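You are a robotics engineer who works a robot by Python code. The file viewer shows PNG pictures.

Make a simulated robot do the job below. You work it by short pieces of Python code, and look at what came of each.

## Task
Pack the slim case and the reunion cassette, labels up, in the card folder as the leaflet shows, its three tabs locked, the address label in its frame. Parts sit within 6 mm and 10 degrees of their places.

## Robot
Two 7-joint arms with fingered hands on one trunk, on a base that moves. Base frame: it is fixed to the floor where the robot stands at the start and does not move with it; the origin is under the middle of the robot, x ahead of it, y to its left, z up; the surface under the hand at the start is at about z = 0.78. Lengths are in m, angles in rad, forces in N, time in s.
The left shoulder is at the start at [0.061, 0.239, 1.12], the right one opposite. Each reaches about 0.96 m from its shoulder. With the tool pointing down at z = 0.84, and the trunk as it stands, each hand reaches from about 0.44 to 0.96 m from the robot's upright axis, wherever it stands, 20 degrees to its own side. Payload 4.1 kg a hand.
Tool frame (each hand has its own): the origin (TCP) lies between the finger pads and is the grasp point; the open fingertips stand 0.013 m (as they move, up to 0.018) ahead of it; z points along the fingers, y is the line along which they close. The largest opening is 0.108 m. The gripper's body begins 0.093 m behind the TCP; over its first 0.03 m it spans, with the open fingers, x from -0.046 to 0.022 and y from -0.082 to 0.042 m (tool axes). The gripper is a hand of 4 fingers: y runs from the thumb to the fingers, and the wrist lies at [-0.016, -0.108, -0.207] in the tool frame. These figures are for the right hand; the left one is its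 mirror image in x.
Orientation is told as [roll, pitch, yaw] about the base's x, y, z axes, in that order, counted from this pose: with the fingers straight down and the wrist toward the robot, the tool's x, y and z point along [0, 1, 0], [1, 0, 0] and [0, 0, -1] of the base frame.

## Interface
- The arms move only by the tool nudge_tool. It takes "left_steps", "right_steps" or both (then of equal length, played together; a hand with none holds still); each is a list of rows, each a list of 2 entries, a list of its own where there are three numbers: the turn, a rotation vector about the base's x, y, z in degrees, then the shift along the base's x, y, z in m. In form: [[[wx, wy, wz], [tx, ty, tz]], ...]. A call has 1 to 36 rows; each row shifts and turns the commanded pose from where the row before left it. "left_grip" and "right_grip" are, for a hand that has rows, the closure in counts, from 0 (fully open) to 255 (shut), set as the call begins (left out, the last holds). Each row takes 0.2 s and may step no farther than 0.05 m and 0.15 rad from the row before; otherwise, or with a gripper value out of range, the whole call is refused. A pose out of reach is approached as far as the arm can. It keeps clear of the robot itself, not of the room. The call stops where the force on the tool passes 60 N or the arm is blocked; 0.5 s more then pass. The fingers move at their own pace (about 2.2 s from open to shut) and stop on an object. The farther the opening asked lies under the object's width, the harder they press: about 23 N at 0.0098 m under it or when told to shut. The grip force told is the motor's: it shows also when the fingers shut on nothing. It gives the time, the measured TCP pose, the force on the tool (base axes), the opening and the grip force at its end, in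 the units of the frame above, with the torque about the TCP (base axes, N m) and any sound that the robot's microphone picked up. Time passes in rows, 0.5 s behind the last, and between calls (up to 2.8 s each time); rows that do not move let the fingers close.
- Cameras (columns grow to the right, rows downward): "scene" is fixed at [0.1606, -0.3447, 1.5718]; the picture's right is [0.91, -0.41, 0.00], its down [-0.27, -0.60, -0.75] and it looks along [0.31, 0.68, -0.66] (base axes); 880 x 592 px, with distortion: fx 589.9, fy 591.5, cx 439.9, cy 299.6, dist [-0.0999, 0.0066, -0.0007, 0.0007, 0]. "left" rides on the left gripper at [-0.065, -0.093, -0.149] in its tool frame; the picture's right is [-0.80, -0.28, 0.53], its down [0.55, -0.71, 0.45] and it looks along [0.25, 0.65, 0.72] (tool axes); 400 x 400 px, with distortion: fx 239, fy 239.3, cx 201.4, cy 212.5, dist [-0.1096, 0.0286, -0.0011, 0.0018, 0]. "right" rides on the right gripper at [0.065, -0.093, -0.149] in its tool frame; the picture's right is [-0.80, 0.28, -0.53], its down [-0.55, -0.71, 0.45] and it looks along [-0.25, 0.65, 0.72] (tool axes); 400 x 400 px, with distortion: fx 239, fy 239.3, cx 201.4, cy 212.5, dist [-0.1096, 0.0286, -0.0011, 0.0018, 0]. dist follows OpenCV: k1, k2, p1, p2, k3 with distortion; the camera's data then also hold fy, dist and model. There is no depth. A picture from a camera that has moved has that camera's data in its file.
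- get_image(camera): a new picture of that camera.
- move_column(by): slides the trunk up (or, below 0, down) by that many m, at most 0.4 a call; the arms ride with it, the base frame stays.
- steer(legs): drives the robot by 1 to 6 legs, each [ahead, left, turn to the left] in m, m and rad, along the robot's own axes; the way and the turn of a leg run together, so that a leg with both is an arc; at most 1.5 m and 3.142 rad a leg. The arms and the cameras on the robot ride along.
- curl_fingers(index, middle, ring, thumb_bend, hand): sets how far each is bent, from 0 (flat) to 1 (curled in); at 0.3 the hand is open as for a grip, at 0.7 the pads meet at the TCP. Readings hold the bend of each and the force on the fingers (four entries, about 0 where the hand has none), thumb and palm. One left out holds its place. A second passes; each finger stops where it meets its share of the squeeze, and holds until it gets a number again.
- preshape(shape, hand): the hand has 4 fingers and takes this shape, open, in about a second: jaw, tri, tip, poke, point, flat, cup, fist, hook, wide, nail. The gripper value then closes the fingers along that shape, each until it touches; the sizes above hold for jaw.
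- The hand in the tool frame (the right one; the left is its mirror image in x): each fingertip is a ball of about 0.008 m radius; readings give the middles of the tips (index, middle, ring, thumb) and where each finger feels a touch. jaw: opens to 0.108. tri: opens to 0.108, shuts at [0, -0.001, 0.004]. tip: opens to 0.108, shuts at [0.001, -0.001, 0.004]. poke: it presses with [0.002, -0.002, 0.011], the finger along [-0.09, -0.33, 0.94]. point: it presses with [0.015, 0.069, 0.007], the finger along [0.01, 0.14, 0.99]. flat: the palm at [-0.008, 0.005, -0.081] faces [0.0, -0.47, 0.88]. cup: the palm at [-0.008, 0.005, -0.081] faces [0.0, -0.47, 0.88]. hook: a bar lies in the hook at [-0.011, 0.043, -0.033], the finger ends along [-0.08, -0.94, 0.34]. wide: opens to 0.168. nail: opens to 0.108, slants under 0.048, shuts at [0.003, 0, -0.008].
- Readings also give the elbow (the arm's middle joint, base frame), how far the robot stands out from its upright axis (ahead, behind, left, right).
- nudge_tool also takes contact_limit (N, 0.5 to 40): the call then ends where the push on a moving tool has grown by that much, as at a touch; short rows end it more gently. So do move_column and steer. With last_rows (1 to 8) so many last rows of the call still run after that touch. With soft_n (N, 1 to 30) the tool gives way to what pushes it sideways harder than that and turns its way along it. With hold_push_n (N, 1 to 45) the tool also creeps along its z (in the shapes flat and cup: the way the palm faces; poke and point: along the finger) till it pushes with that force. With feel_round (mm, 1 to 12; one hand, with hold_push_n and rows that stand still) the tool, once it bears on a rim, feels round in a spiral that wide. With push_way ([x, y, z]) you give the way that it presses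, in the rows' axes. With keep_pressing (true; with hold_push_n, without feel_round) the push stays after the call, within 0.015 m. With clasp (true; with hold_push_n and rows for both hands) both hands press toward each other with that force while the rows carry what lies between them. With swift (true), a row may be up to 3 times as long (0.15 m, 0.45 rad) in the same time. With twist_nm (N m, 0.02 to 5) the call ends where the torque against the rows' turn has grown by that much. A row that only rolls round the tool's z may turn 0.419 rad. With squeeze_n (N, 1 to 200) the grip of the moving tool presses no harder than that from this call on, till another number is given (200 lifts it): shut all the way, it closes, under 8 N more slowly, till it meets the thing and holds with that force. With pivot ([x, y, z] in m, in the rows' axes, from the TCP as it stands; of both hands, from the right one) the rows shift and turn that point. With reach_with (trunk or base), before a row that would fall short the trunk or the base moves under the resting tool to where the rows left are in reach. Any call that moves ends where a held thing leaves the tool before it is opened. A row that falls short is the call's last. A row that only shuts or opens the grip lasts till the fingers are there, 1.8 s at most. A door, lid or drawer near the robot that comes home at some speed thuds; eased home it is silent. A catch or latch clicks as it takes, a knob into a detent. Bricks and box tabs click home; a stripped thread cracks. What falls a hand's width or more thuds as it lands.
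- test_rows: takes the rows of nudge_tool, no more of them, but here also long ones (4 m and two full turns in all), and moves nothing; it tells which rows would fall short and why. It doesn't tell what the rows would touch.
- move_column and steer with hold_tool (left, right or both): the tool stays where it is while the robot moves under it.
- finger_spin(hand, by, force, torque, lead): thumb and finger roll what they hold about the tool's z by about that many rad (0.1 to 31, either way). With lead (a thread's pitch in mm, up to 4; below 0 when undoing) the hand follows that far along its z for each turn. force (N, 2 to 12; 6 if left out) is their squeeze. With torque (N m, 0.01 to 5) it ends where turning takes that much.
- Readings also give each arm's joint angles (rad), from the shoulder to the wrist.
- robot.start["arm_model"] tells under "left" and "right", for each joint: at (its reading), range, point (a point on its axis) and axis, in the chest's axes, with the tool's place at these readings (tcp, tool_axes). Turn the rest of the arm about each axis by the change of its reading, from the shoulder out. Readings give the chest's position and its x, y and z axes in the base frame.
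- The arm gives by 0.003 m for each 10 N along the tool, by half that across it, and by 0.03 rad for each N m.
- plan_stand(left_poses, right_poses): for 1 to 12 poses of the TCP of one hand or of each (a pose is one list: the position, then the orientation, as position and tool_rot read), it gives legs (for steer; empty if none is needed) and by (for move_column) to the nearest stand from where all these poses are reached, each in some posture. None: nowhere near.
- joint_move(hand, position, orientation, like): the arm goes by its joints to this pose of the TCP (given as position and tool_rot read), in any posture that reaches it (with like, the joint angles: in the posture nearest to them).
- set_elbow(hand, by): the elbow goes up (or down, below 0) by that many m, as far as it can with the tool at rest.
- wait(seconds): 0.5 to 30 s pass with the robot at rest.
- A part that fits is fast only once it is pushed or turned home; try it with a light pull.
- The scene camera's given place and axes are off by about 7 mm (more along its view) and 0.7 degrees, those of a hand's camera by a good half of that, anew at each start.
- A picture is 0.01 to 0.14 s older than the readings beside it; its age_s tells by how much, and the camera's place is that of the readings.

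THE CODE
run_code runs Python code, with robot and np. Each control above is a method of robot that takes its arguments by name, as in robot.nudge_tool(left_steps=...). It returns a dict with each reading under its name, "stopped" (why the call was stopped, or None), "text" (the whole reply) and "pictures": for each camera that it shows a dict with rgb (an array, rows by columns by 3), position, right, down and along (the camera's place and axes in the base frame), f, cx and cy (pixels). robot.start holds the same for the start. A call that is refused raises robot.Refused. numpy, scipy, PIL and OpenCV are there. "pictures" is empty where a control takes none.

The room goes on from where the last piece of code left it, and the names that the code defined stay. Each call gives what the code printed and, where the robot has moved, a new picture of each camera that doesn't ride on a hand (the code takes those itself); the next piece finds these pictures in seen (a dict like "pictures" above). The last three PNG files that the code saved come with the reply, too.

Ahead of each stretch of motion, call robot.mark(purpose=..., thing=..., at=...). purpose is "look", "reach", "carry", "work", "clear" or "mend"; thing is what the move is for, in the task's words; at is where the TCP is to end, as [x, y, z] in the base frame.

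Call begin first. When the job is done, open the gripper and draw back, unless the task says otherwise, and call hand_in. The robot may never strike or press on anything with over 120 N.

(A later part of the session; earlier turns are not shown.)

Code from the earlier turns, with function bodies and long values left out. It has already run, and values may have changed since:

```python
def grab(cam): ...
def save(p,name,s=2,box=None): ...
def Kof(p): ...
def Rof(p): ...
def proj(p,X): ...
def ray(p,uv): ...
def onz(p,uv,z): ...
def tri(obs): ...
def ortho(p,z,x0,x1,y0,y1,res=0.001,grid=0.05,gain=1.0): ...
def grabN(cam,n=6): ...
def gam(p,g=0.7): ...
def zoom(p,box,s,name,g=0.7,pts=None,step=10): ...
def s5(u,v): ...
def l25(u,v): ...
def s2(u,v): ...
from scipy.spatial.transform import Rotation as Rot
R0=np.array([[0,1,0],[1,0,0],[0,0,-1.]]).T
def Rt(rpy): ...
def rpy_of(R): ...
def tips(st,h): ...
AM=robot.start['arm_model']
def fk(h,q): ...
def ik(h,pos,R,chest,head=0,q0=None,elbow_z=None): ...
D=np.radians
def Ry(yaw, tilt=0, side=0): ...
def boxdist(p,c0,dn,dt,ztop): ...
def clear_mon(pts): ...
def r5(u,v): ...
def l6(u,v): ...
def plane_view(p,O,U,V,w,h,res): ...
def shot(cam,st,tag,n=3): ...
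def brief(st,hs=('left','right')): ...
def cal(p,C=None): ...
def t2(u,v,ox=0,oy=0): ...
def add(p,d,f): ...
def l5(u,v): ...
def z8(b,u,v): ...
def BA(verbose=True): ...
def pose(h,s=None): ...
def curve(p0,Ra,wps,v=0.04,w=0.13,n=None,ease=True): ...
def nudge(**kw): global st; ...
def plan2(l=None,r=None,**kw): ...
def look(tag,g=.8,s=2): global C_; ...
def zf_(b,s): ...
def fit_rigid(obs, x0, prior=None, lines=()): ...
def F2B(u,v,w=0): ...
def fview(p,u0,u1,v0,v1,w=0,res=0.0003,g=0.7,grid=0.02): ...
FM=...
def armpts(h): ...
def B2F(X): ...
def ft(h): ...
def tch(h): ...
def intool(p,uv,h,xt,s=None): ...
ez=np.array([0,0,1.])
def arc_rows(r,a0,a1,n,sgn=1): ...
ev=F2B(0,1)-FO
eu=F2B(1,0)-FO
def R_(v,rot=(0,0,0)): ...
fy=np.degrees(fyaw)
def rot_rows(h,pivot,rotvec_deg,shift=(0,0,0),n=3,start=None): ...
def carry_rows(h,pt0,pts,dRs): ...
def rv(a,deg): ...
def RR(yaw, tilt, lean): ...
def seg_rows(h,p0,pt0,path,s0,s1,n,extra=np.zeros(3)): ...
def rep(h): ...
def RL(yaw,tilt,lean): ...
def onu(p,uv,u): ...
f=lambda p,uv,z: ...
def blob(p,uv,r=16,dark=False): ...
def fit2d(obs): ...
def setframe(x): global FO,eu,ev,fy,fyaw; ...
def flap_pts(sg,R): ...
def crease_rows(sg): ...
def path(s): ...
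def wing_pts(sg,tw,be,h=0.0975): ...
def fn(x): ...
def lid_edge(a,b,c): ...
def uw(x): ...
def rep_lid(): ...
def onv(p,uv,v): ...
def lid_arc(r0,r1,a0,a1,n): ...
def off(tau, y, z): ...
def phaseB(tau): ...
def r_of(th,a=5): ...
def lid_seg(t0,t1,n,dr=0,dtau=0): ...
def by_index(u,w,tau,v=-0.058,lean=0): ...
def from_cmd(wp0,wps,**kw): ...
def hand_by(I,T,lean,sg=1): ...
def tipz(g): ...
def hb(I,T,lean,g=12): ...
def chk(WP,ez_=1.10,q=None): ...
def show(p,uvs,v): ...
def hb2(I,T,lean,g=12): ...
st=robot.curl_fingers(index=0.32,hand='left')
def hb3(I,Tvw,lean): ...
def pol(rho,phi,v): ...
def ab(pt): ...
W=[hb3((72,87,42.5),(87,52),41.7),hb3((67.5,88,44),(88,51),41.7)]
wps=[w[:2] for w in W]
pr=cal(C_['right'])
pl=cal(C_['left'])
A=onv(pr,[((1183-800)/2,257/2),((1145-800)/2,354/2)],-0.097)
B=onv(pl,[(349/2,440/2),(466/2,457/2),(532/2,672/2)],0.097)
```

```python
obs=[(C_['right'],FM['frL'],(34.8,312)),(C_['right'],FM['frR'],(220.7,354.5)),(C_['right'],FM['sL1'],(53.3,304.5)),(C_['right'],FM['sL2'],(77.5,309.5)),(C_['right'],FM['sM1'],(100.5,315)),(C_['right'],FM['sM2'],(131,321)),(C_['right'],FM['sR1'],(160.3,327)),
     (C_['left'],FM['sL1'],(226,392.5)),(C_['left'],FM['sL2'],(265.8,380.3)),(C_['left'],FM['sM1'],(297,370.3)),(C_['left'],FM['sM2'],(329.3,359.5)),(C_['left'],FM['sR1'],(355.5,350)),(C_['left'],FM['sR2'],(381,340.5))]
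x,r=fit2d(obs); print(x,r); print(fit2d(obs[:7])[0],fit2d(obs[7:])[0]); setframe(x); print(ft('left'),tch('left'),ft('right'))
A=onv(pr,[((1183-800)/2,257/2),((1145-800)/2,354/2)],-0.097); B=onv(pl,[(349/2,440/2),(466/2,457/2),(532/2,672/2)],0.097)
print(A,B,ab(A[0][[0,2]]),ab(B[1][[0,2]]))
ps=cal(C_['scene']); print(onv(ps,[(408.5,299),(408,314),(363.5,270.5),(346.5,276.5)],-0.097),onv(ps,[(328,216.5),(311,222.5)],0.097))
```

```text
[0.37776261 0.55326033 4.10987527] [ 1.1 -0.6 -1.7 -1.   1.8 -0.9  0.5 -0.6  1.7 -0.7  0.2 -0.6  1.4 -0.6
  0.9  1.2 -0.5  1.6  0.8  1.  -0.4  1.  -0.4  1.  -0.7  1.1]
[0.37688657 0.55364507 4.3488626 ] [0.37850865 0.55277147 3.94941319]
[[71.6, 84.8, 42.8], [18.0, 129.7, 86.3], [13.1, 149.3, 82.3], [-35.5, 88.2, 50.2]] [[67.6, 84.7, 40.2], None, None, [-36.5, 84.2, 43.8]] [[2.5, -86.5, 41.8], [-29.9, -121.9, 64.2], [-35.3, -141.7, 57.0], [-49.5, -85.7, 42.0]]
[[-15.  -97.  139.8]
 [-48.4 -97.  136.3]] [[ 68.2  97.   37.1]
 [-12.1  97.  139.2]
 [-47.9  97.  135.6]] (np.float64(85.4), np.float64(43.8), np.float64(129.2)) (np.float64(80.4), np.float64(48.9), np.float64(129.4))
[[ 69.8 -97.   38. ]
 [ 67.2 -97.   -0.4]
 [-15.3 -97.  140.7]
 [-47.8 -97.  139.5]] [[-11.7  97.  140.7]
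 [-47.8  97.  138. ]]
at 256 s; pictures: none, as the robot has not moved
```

```python
TI=np.array(st['left_fingertips'][0]); TT=np.array(st['left_fingertips'][3])
W=[hb3((67,85,46.5),(88,51),41.5),hb3((60,84.5,50),(93,54),41),hb3((53,84,52.5),(119,60),39)]
print([w[2] for w in W]); wps=[w[:2] for w in W]
q=np.array(st['left_joint angles'])
for P,R in wps:
    q,e1,e2,pts=ik('left',P,R,np.array(st['chest position']),0.124,q,elbow_z=1.06); print(np.degrees(Rot.from_matrix(R@R0.T).as_euler('xyz')).round(0),q.round(2),round(e1,4),round(clear_mon(pts),3))
robot.mark(purpose='work',thing='lid of the card folder',at=wps[-1][0].tolist())
nudge(**plan2(l=wps,v=0.003,w=0.045),contact_limit=9); rep('left'); rep('right'); print(st['left_fingertips'],clear_mon(armpts('left')))
look('b')
pr=cal(C_['right']); pl=cal(C_['left'])
```

```text
[array([-40.,  88.,  51.]), array([-47.,  93.,  54.]), array([-48., 119.,  60.])]
[-41.   4.   7.] [ 0.11  1.09 -0.58  2.03  1.01 -0.55  0.94] 0.0 0.119
[-41.   4.   4.] [ 0.1   1.09 -0.54  2.04  1.11 -0.58  0.82] 0.0 0.116
[-39.   5. -11.] [ 0.18  1.06 -0.44  1.93  1.5  -0.83  0.35] 0.0 0.099
257.5 stopped in row 5 (left hand): the held thing left the tool; the commanded pose is now the measured one [-41.6   4.    5.9] F [1.  0.  0.3] ff [1.2, 0.0, 0.0, 0.1, 1.0, 0.1] 
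   tips [71.2, 83.3, 49.4] [-45.5, 87.4, 52.0] touch [[66.9, 83.4, 46.4], None, None, [-43.8, 84.0, 45.4]]
257.5 stopped in row 5 (left hand): the held thing left the tool; the commanded pose is now the measured one [47.3  0.8  0.8] F [-3.2  0.1 20.8] ff [13.1, 0.0, 0.0, 0.0, 7.7, 0.1] 
   tips [1.0, -86.0, 41.8] [-49.7, -85.4, 41.7] touch [[-2.2, -83.8, 32.4], None, None, [-44.1, -83.4, 32.3]]
[[-0.0032, 0.0588, 0.0041], [0.0087, -0.0038, -0.054], [0.0264, -0.0074, -0.0639], [0.0063, -0.0576, 0.0031]] 0.11834394126417673
at 258 s; pictures: scene, hands.png
```

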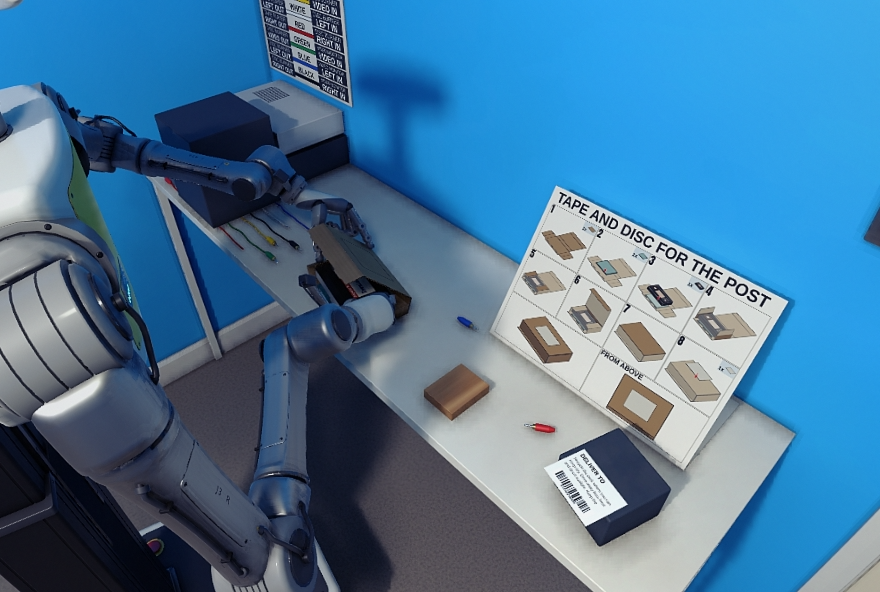

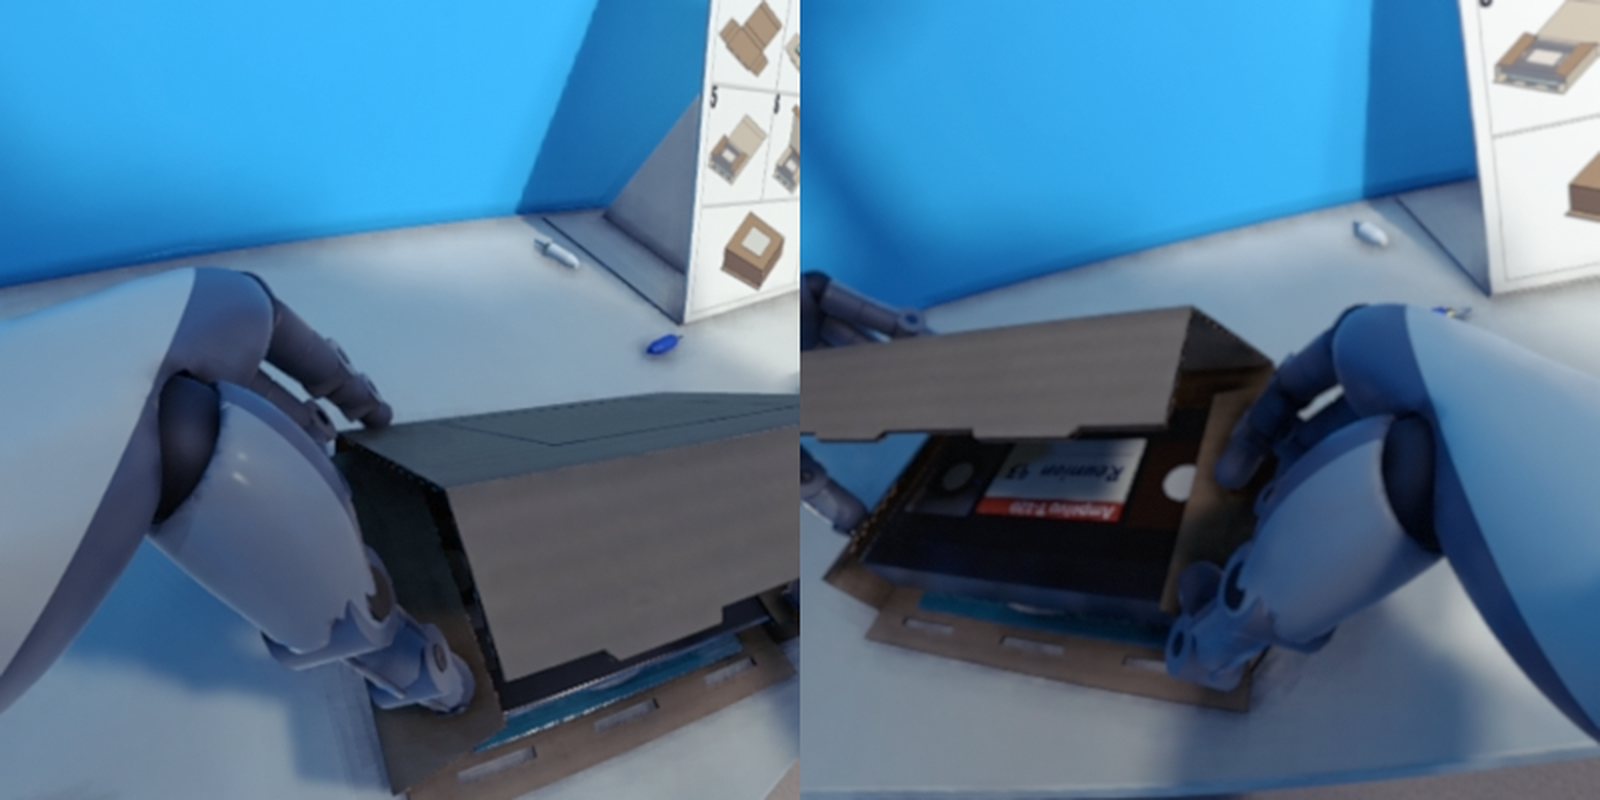

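```python
zoom(C_['right']['rgb'],(0,250,240,370),6,'z.png',g=0.55)
zoom(C_['left']['rgb'],(160,200,400,400),5,'z2.png',g=0.55)
zoom(C_['scene']['rgb'],(290,190,450,340),6,'z3.png',g=0.55)
```

```text
at 258 s; pictures: z.png, z2.png, z3.png
```

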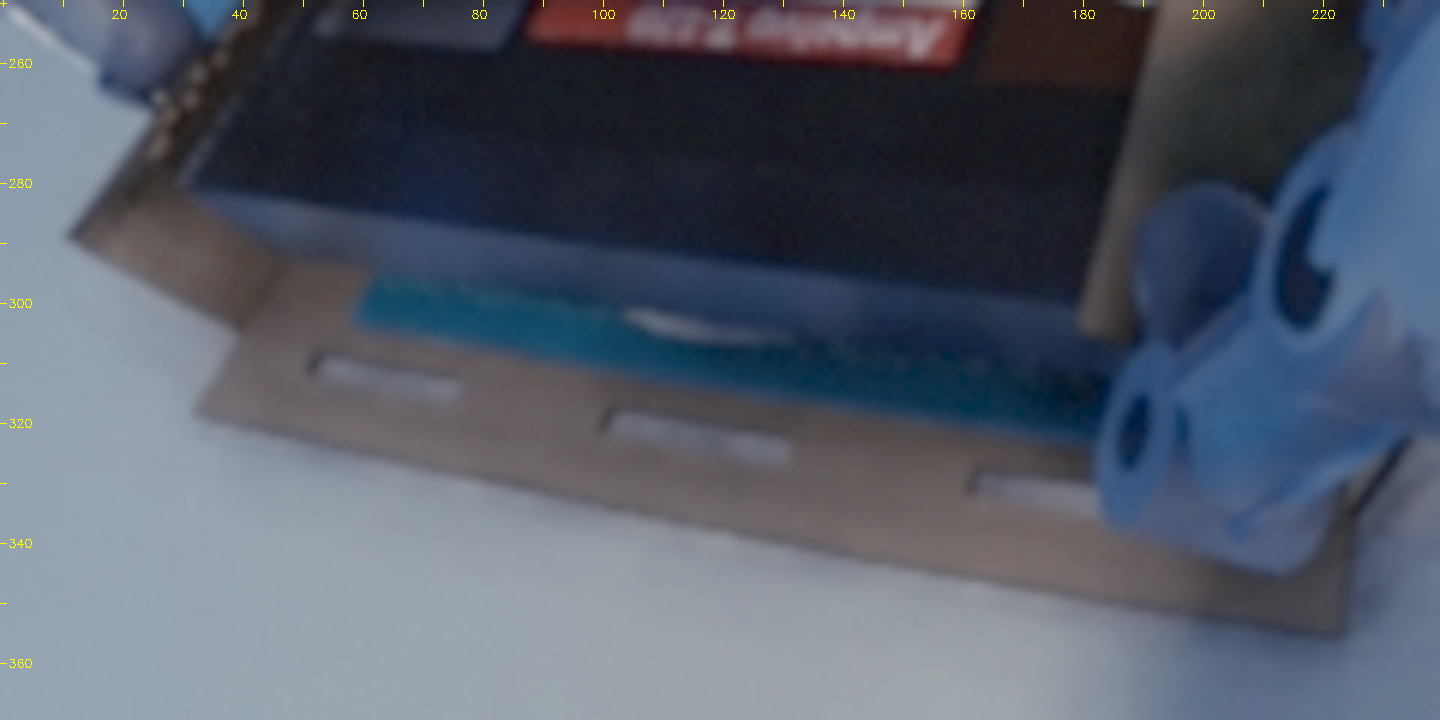

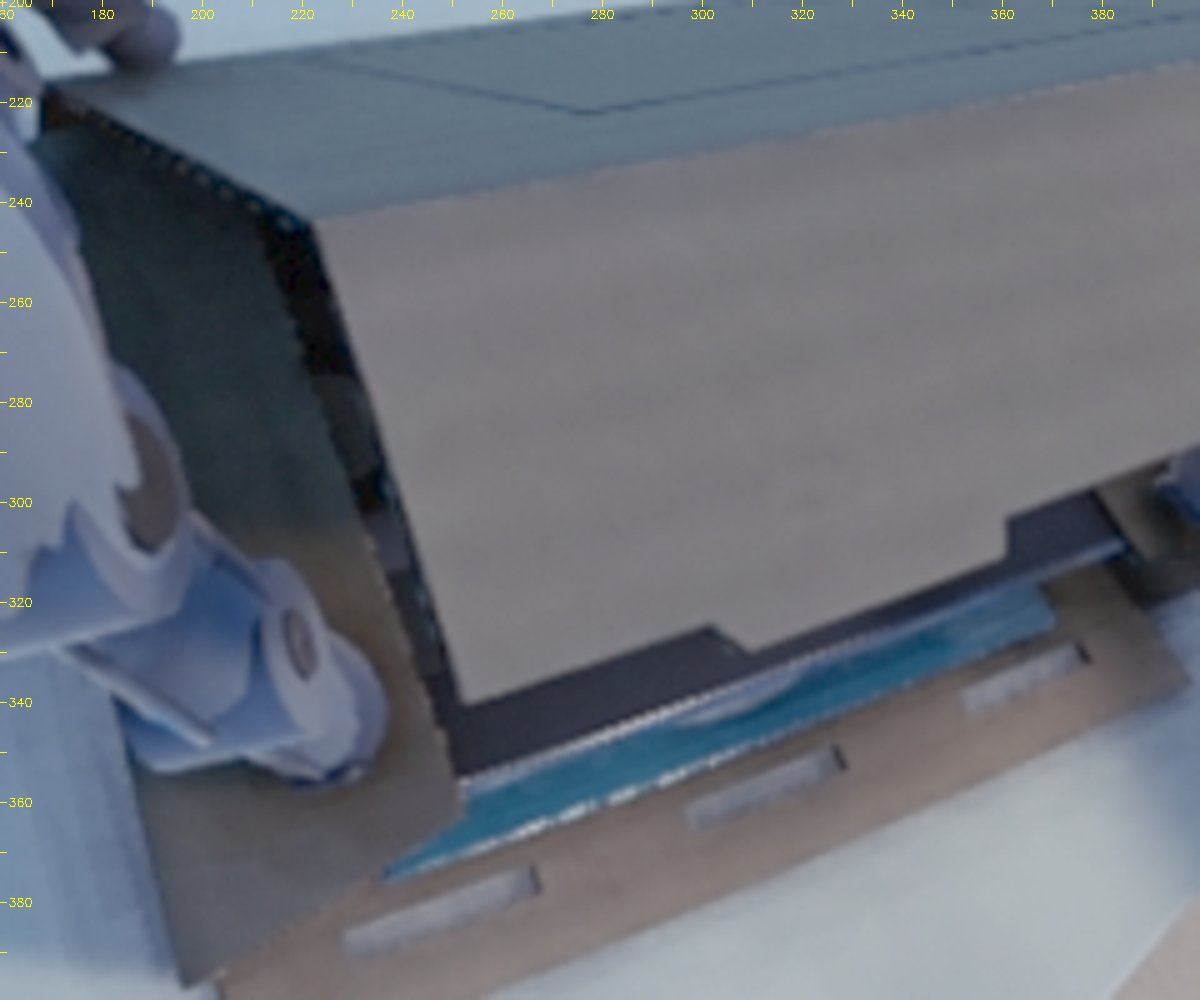

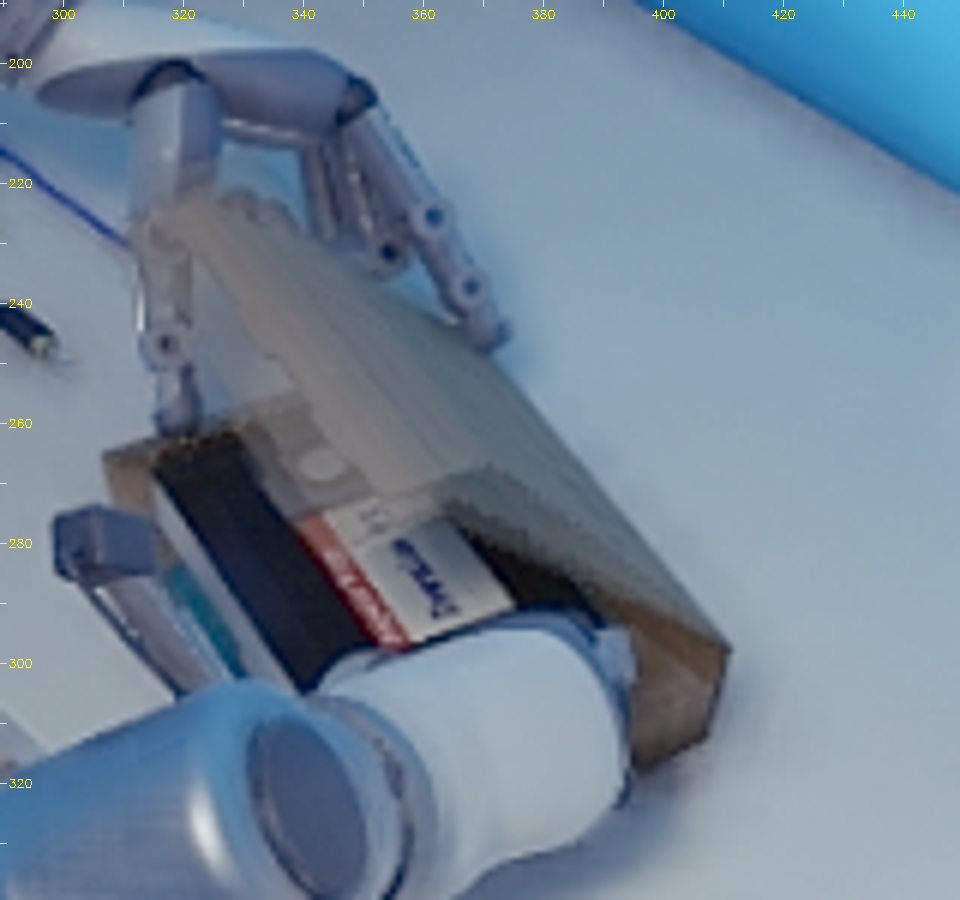

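```python
obs=[(C_['right'],FM['frL'],(31.8,318)),(C_['right'],FM['frR'],(224,355)),(C_['right'],FM['sL1'],(51.5,310.5)),(C_['right'],FM['sL2'],(76,314.5)),(C_['right'],FM['sM1'],(100.3,319)),(C_['right'],FM['sM2'],(131.3,324.5)),(C_['right'],FM['sR1'],(161.3,330)),
     (C_['left'],FM['sL1'],(229,388)),(C_['left'],FM['sL2'],(267.3,375)),(C_['left'],FM['sM1'],(297.3,363.3)),(C_['left'],FM['sM2'],(328.3,351)),(C_['left'],FM['sR1'],(352.5,340)),(C_['left'],FM['sR2'],(376.5,330.3)),(C_['left'],FM['frR'],(397.5,336))]
x,r=fit2d(obs); print(x,r); setframe(x); print(ft('left'),tch('left'),ft('right'))
A=onv(pr,[((1192-800)/2,307/2)],-0.097); B=onv(pl,[(168.5,218),(222.5,244)],0.097)
print(A,B,ab(A[0][[0,2]]),ab(B[1][[0,2]]))
ps=cal(C_['scene']); print(onv(ps,[(411,297.5),(407,313)],-0.097))
nrm=np.array([0.944,0.33,0]); print('front corners to table edge',[round(float(F2B(-0.0785,v,0)@nrm-0.415),3) for v in (-0.097,0.097)])
```

```text
[0.37507017 0.55380568 6.11311702] [ 1.9 -0.9 -2.  -2.4  1.8 -1.9  1.1 -1.4  1.8 -1.4  0.6 -1.8  1.8 -2.4
  1.1  2.8 -0.1  2.1  1.   1.6 -0.3  1.6  0.3  2.  -0.   1.3  0.2  2.1]
[[76.7, 79.9, 49.4], [16.9, 127.6, 89.3], [13.1, 147.4, 85.2], [-39.8, 88.1, 52.0]] [[72.4, 80.2, 46.4], None, None, [-38.3, 84.6, 45.4]] [[0.6, -86.8, 41.8], [-31.8, -121.3, 63.9], [-37.8, -140.9, 56.7], [-50.1, -84.4, 41.7]]
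[[-19.2 -97.  127.5]] [[ 74.8  97.   35.8]
 [-14.   97.  127.3]] (np.float64(73.3), np.float64(62.9), np.float64(136.1)) (np.float64(66.6), np.float64(68.8), np.float64(135.4))
[[ 76.1 -97.   36.3]
 [ 65.8 -97.    0. ]]
front corners to table edge [0.023, 0.067]
at 258 s; pictures: none, as the robot has not moved
```

```python
TI=np.array([-0.001,0.0585,0.0041]); TT=np.array(st['left_fingertips'][3])
W=[hb3((67,81,50.5),(92,54),41.5),hb3((60,81.5,51.5),(103,59),41),hb3((53,82,52.5),(120,62),39)]
print([w[2] for w in W]); wps=[w[:2] for w in W]
robot.mark(purpose='work',thing='lid of the card folder',at=wps[-1][0].tolist())
nudge(**plan2(l=wps,v=0.004,w=0.045),contact_limit=11); rep('left'); rep('right'); print(st['left_fingertips'],clear_mon(armpts('left')))
look('b')
pr=cal(C_['right']); pl=cal(C_['left'])
```

```text
[array([-49.,  92.,  54.]), array([-54., 103.,  59.]), array([-57., 120.,  62.])]
258.7 stopped in row 3 (left hand): the held thing left the tool; the commanded pose is now the measured one [-41.7   3.6   5.3] F [2.6 0.3 2.3] ff [3.7, 0.0, 0.1, 0.0, 0.0, 0.0] 
   tips [67.1, 79.0, 51.9] [-39.3, 90.4, 55.3] touch [[63.7, 79.5, 47.5], None, None, None]
258.7 stopped in row 3 (left hand): the held thing left the tool; the commanded pose is now the measured one [47.3  0.8  0.8] F [-3.1  0.7 20.5] ff [13.3, 0.1, 0.0, 0.0, 7.7, 0.1] 
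   tips [0.7, -86.8, 41.8] [-50.0, -84.4, 41.7] touch [[-2.7, -84.3, 32.2], None, None, [-45.7, -82.6, 32.4]]
[[-0.0039, 0.05, 0.0068], [0.0087, -0.0038, -0.054], [0.0264, -0.0074, -0.0639], [0.0057, -0.0565, 0.0026]] 0.1170470999657523
at 259 s; pictures: scene, hands.png
```

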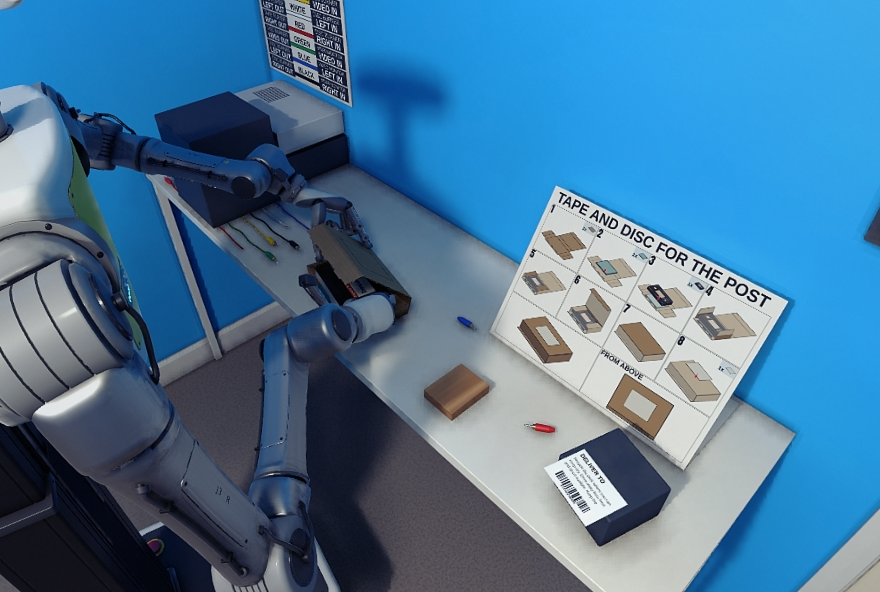

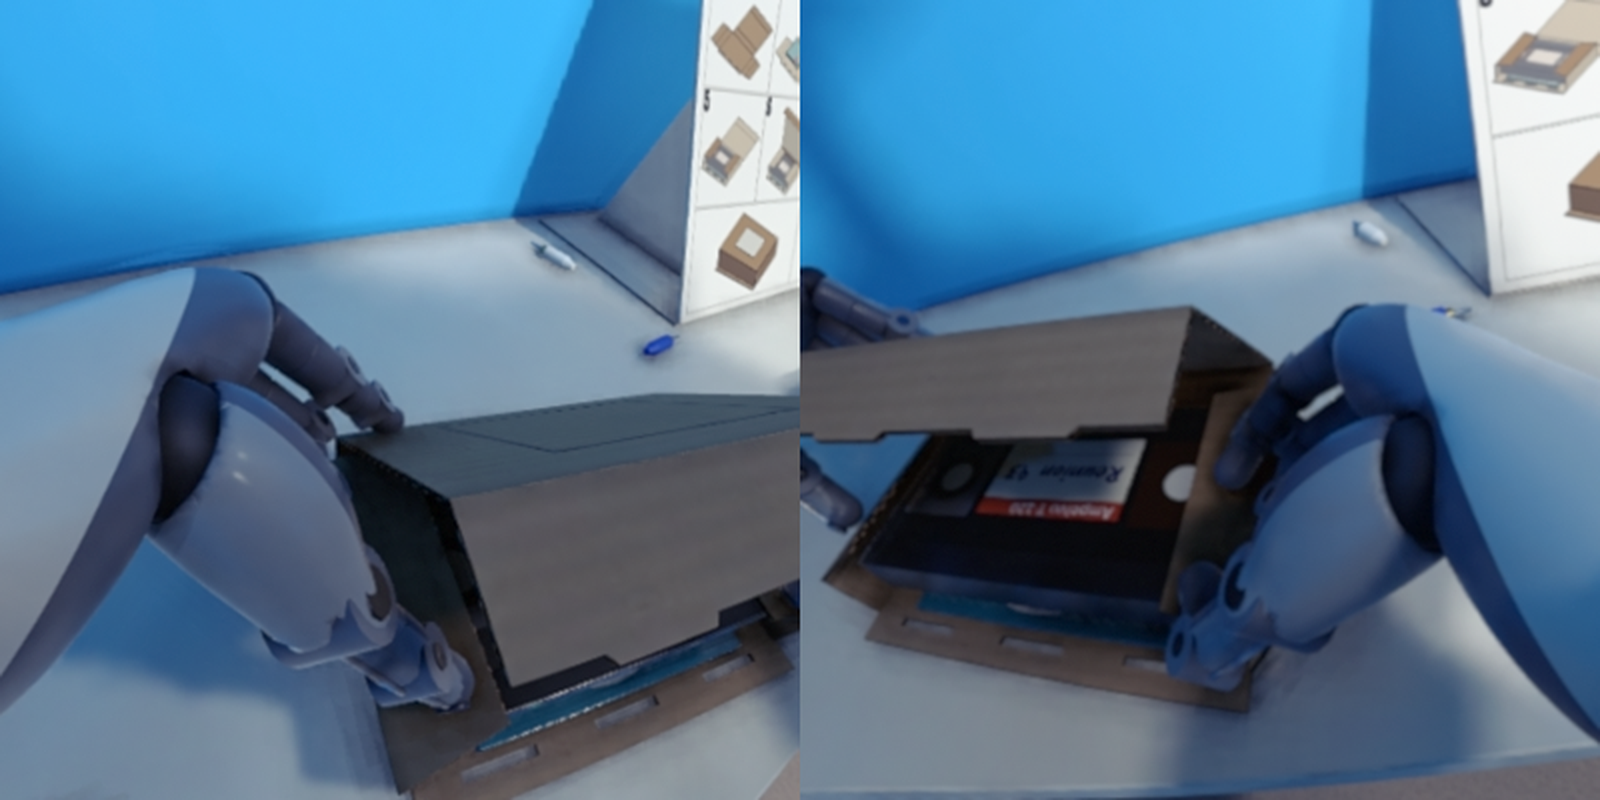

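```python
TI=np.array(st['left_fingertips'][0]); TT=np.array(st['left_fingertips'][3])
W=[hb3((58,80,53),(103,60),41),hb3((49,81,53.5),(119,63),39)]
print([w[2] for w in W]); wps=[w[:2] for w in W]
robot.mark(purpose='work',thing='lid of the card folder',at=wps[-1][0].tolist())
nudge(**plan2(l=wps,v=0.004,w=0.045),contact_limit=9); rep('left'); rep('right'); print(st['left_fingertips'],clear_mon(armpts('left')))
look('b')
pr=cal(C_['right']); pl=cal(C_['left'])
```

```text
[array([-46., 103.,  60.]), array([-51., 119.,  63.])]
260.6 None [-39.    6.4  -9.5] F [ 3.2 -0.2  2.6] ff [3.8, 0.0, 0.0, 0.0, 0.1, 0.0] 
   tips [54.6, 82.3, 51.7] [-49.2, 116.2, 62.6] touch [[51.5, 81.8, 45.6], None, None, None]
260.6 None [47.3  0.8  0.7] F [-2.3  0.7 20.9] ff [13.9, 0.0, 0.0, 0.0, 7.0, 0.0] 
   tips [1.4, -87.1, 41.2] [-50.0, -84.2, 41.7] touch [[-2.4, -83.8, 32.4], None, None, [-45.7, -82.2, 33.1]]
[[0.0012, 0.0532, 0.0046], [0.0087, -0.0038, -0.054], [0.0264, -0.0074, -0.0639], [0.0057, -0.0565, 0.0026]] 0.10837115364743087
at 261 s; pictures: scene, hands.png
```

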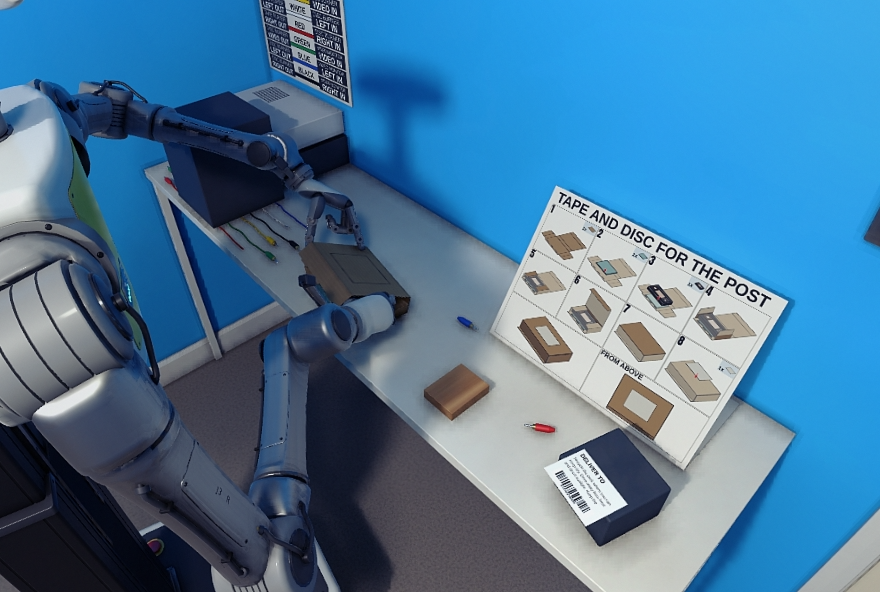

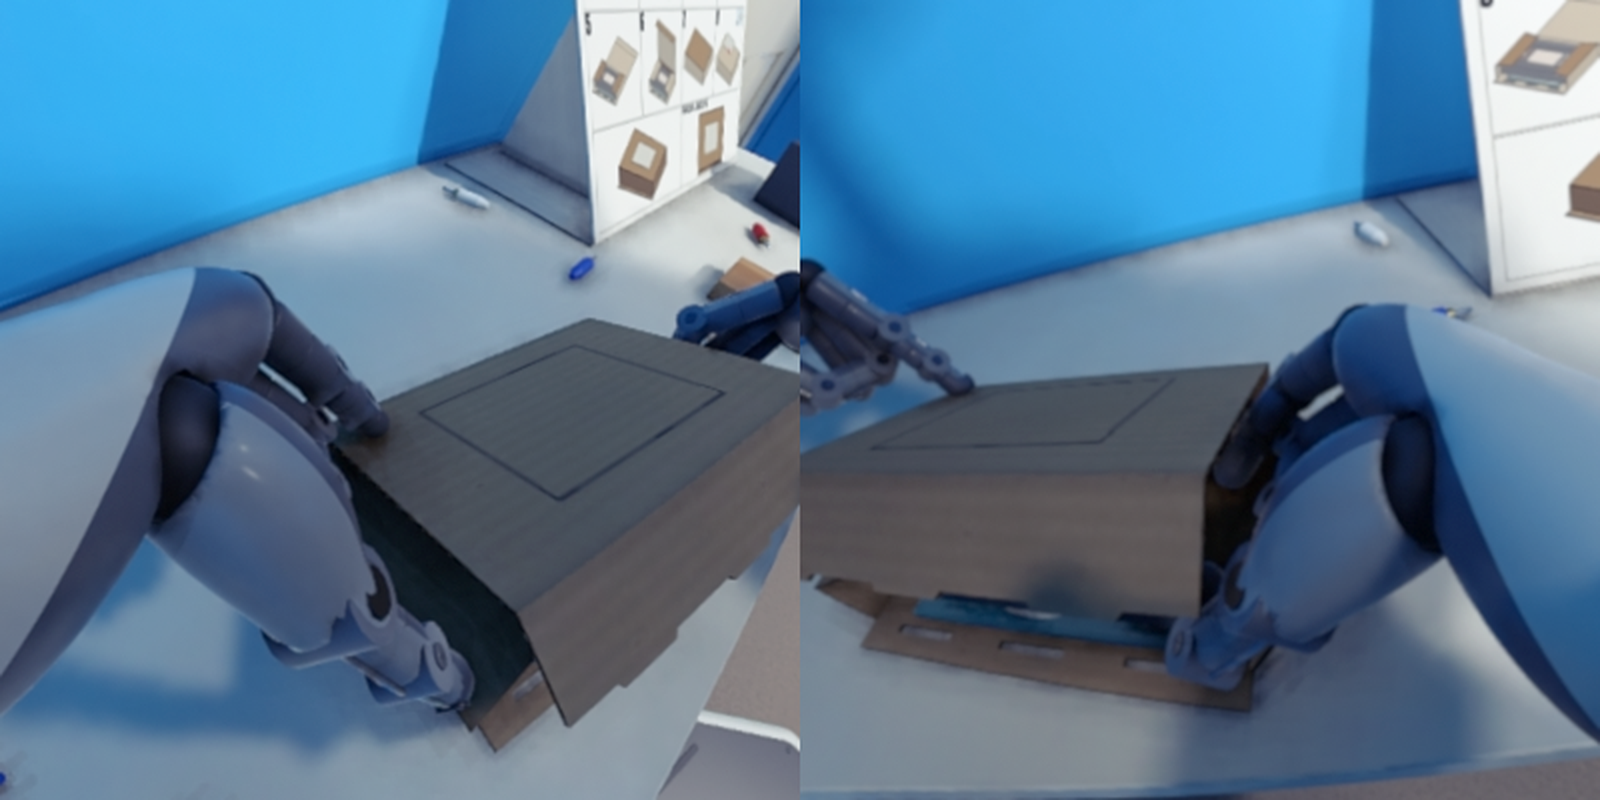

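```python
zoom(C_['right']['rgb'],(0,270,240,370),6,'z.png',g=0.55)
zoom(C_['left']['rgb'],(160,150,400,390),4,'z2.png',g=0.55)
zoom(C_['scene']['rgb'],(280,190,440,340),6,'z3.png',g=0.55)
```

```text
at 261 s; pictures: z.png, z2.png, z3.png
```

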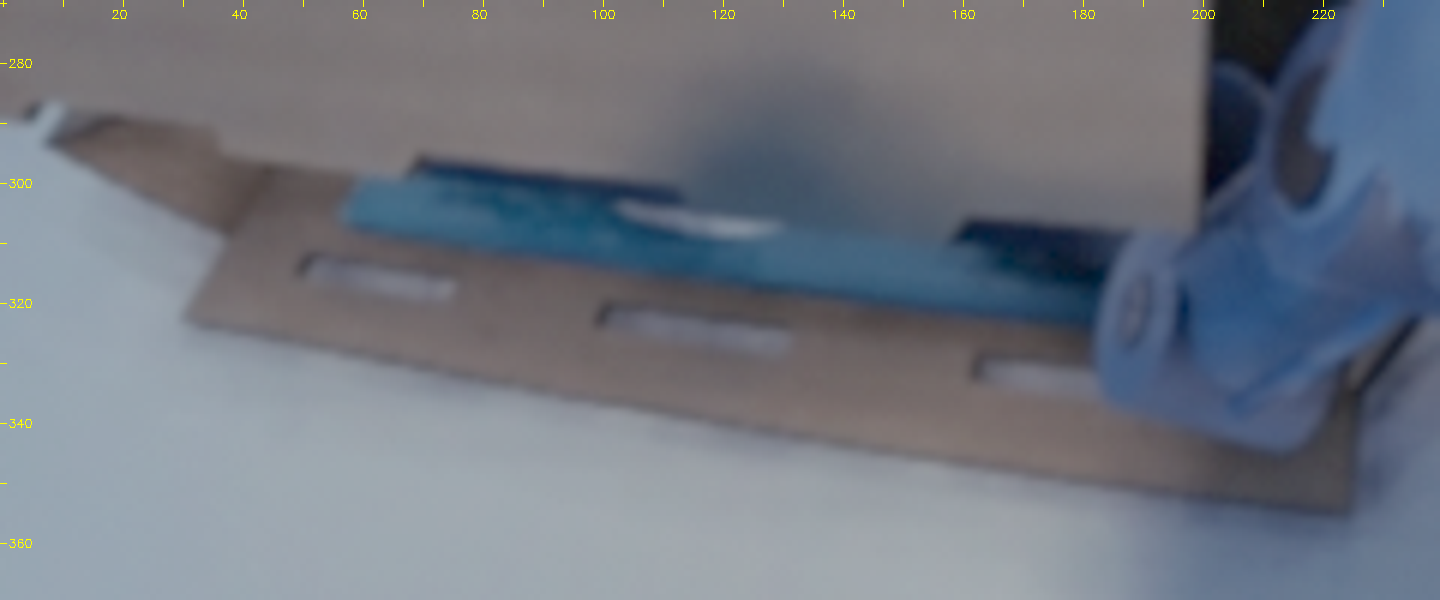

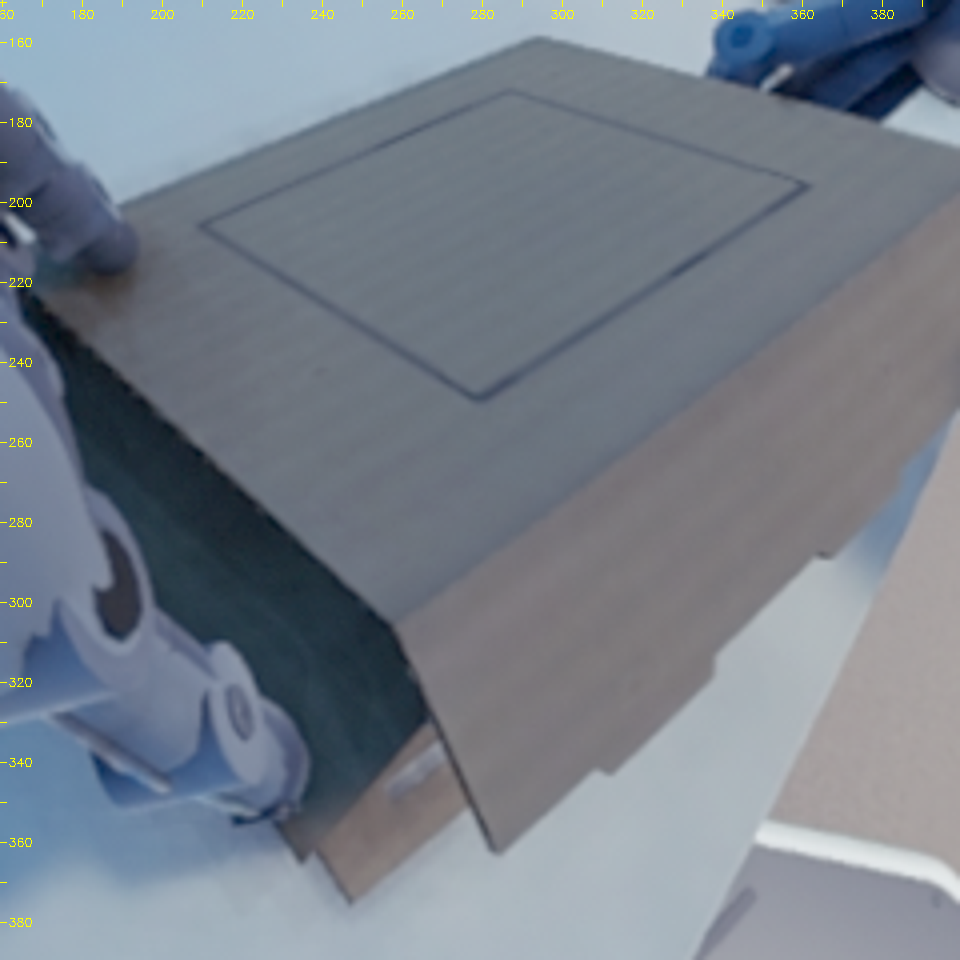

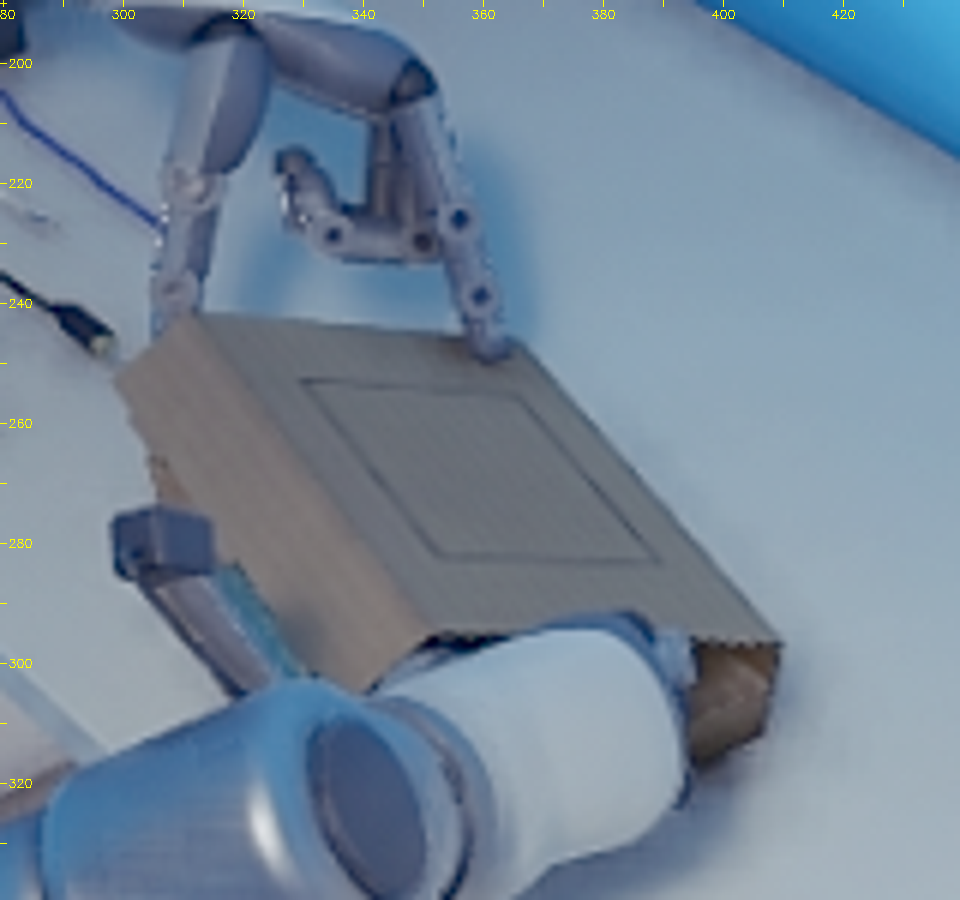

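```python
obs=[(C_['right'],FM['frL'],(30.3,322.5)),(C_['right'],FM['frR'],(225,355)),(C_['right'],FM['sL1'],(49.8,314)),(C_['right'],FM['sL2'],(75.5,317.5)),(C_['right'],FM['sM1'],(99.5,322)),(C_['right'],FM['sM2'],(131.3,326)),(C_['right'],FM['sR1'],(161.7,331)),
     (C_['left'],FM['sL1'],(257,348)),(C_['left'],FM['frL'],(247,375.5)),(C_['scene'],FM['backR'],(405.3,312))]
x,r=fit2d(obs[:9]); print(x,r); setframe(x); print(ft('left'),tch('left'),ft('right'))
ps=cal(C_['scene'])
T_=lambda o:(np.round(np.ravel(B2F(tri(o)[0]))*1000,1),np.round(np.abs(np.array(tri(o)[1])).max(),1))
print('lid back R',T_([(pl,(294,158.7)),(ps,(409.7,296.3)),(pr,((1268-800)/2,363/2))]))
print('lid front L',T_([(pl,(258.5,306)),(ps,(312.3,241.7))]), 'lip L',T_([(pl,(284.3,362.5)),(ps,(298.5,252.5))]))
print('lid front R',T_([(pr,((1205-800)/2,472/2)),(ps,(350,296))]))
fr=[T_([(pl,a),(ps,b)])[0] for a,b in [((209.3,205.5),(365.7,255.5)),((286.7,172.3),(389.5,283.3)),((362,196),(352.5,282)),((279.3,249.5),(329.3,252.7))]]
print(np.array(fr), np.linalg.norm(fr[0]-fr[1]),np.linalg.norm(fr[1]-fr[2]),np.linalg.norm(fr[2]-fr[3]),np.linalg.norm(fr[3]-fr[0]))
# right hand at the lip
RTI=np.array([0.0012,0.0262,-0.0078]); RTT=np.array([-0.0005,-0.0262,-0.0088])
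def by_thumb(T,tilt,lean,yaw=0):
    R=RR(fy+yaw,tilt,lean); P=F2B(*(np.array(T)/1000))-R@RTT
    return P,R
for tilt,lean in [(-34,15),(-30,20),(-38,20)]:
    P,R=by_thumb((-80,45,15),tilt,lean); q,e1,e2,pts=ik('right',P,R,np.array(st['chest position']),0.124,np.array(st['right_joint angles']),elbow_z=0.9)
    g=lambda t:(np.ravel(B2F(P+R@np.array(t)))*1000).round(0)
    print(tilt,lean,'I',g(RTI),'cam',g([0.065,-0.093,-0.149]),'wrist',g([-0.016,-0.108,-0.207]),q.round(2),round(e1,4),round(e2,3),pts[3].round(2))
Pl,Rl=pose('left'); print('left cam',(np.ravel(B2F(Pl+Rl@np.array([-0.065,-0.093,-0.149])))*1000).round(0))
print(AM['right']['range'])
```

```text
[0.37155801 0.55506009 7.09942854] [ 0.6 -0.7 -3.3 -0.   1.  -1.1 -0.6 -0.4  0.7 -0.6 -0.9  0.1  0.4 -0.4
  1.4  0.3  3.1 -0.3]
[[59.4, 79.6, 51.7], [21.7, 135.4, 98.6], [23.6, 155.7, 95.5], [-43.9, 115.4, 62.6]] [[56.2, 79.2, 45.6], None, None, None] [[3.2, -88.8, 41.2], [-30.5, -122.2, 63.9], [-36.9, -141.7, 56.8], [-48.2, -85.0, 41.7]]
lid back R (array([ 77.6, -95.8,  34.7]), np.float64(1.2))
lid front L (array([-41.5,  97.5,  92.2]), np.float64(1.8)) lip L (array([-73.2,  98.2,  77.2]), np.float64(1.2))
lid front R (array([-45.8, -99.3,  95.9]), np.float64(0.7))
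[[ 56.2  56.   46. ]
 [ 56.3 -51.5  46.7]
 [-20.5 -52.7  84.2]
 [-21.1  56.2  83.6]] 107.50232555624088 85.47473310867954 108.90330573495004 85.9598161933819
-34 15 I [-36.  39.  43.] cam [-214.   88.  108.] wrist [-259.   -1.  126.] [ 0.35 -0.16 -1.43  1.31 -0.94 -1.41  1.86] 0.0 0.0 [0.11 0.19 0.9 ]
-30 20 I [-34.  38.  39.] cam [-208.   76.  120.] wrist [-250.  -14.  133.] [ 0.38 -0.12 -1.44  1.37 -0.85 -1.38  1.92] 0.0 0.0 [0.12 0.18 0.9 ]
-38 20 I [-38.  36.  45.] cam [-219.   83.  103.] wrist [-266.   -6.  109.] [ 0.37 -0.14 -1.47  1.28 -1.   -1.42  2.02] 0.0 0.0 [0.11 0.18 0.9 ]
left cam [-50. 159. 228.]
[[-1.15192, 2.96706], [-0.40143, 2.56563], [-2.56563, 2.56563], [0.03491, 2.51327], [-2.86234, 2.86234], [-2.00713, 2.00713], [-3.00197, 3.00197]]
at 261 s; pictures: none, as the robot has not moved
```

```python
Pr,Rr=pose('right')
dF=lambda u,v,w:(u*eu+v*ev+w*ez)/1000
rs=[R_(dF(0,0,3)),R_(dF(0,0,3)),R_(dF(0,-2,2.5))]
w0=(Pr+dF(0,-2,8.5),Rr)
rs+=from_cmd(w0,[(Pr+dF(0,-22,21),Rr),(Pr+dF(-8,-42,35),Rr),(Pr+dF(-40,-46,48),RR(fy-3,-10,40))],n=9)
Pl,Rl=pose('left')
ls=[R_(np.zeros(3))]*7+from_cmd((Pl,Rl),[(Pl+dF(-5,0,-4),Rl),(Pl+dF(-9,0,-9),Rl)],n=5)
robot.mark(purpose='work',thing='lid of the card folder',at=(Pl+dF(-9,0,-9)).tolist())
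nudge(left_steps=ls,right_steps=rs); rep('left'); rep('right'); print(st['left_fingertips'],st['right_fingertips'])
look('b')
pr=cal(C_['right']); pl=cal(C_['left']); ps=cal(C_['scene'])
zoom(C_['scene']['rgb'],(280,200,440,350),6,'z3.png',g=0.55)
```

```text
263.5 None [-39.    6.2  -9.2] F [0.4 0.5 5.3] ff [5.4, 0.0, 0.0, 0.0, 0.0, 0.1] 
   tips [46.6, 77.6, 46.1] [-52.1, 118.3, 54.2] touch [[49.5, 76.9, 38.8], None, None, None]
263.5 None [39.8 -5.4 -2.4] F [0.  0.6 0.1] ff [0.0, 0.0, 0.1, 0.0, 0.0, 0.1] 
   tips [-36.9, -137.7, 81.2] [-88.8, -131.0, 75.9] touch []
[[-0.0054, 0.0499, 0.007], [0.0087, -0.0038, -0.054], [0.0264, -0.0074, -0.0639], [0.0057, -0.0565, 0.0026]] [[0.0006, 0.0261, -0.0079], [-0.0081, -0.0041, -0.0501], [-0.027, -0.0082, -0.06], [-0.0011, -0.0265, -0.0089]]
at 264 s; pictures: scene, hands.png, z3.png
```

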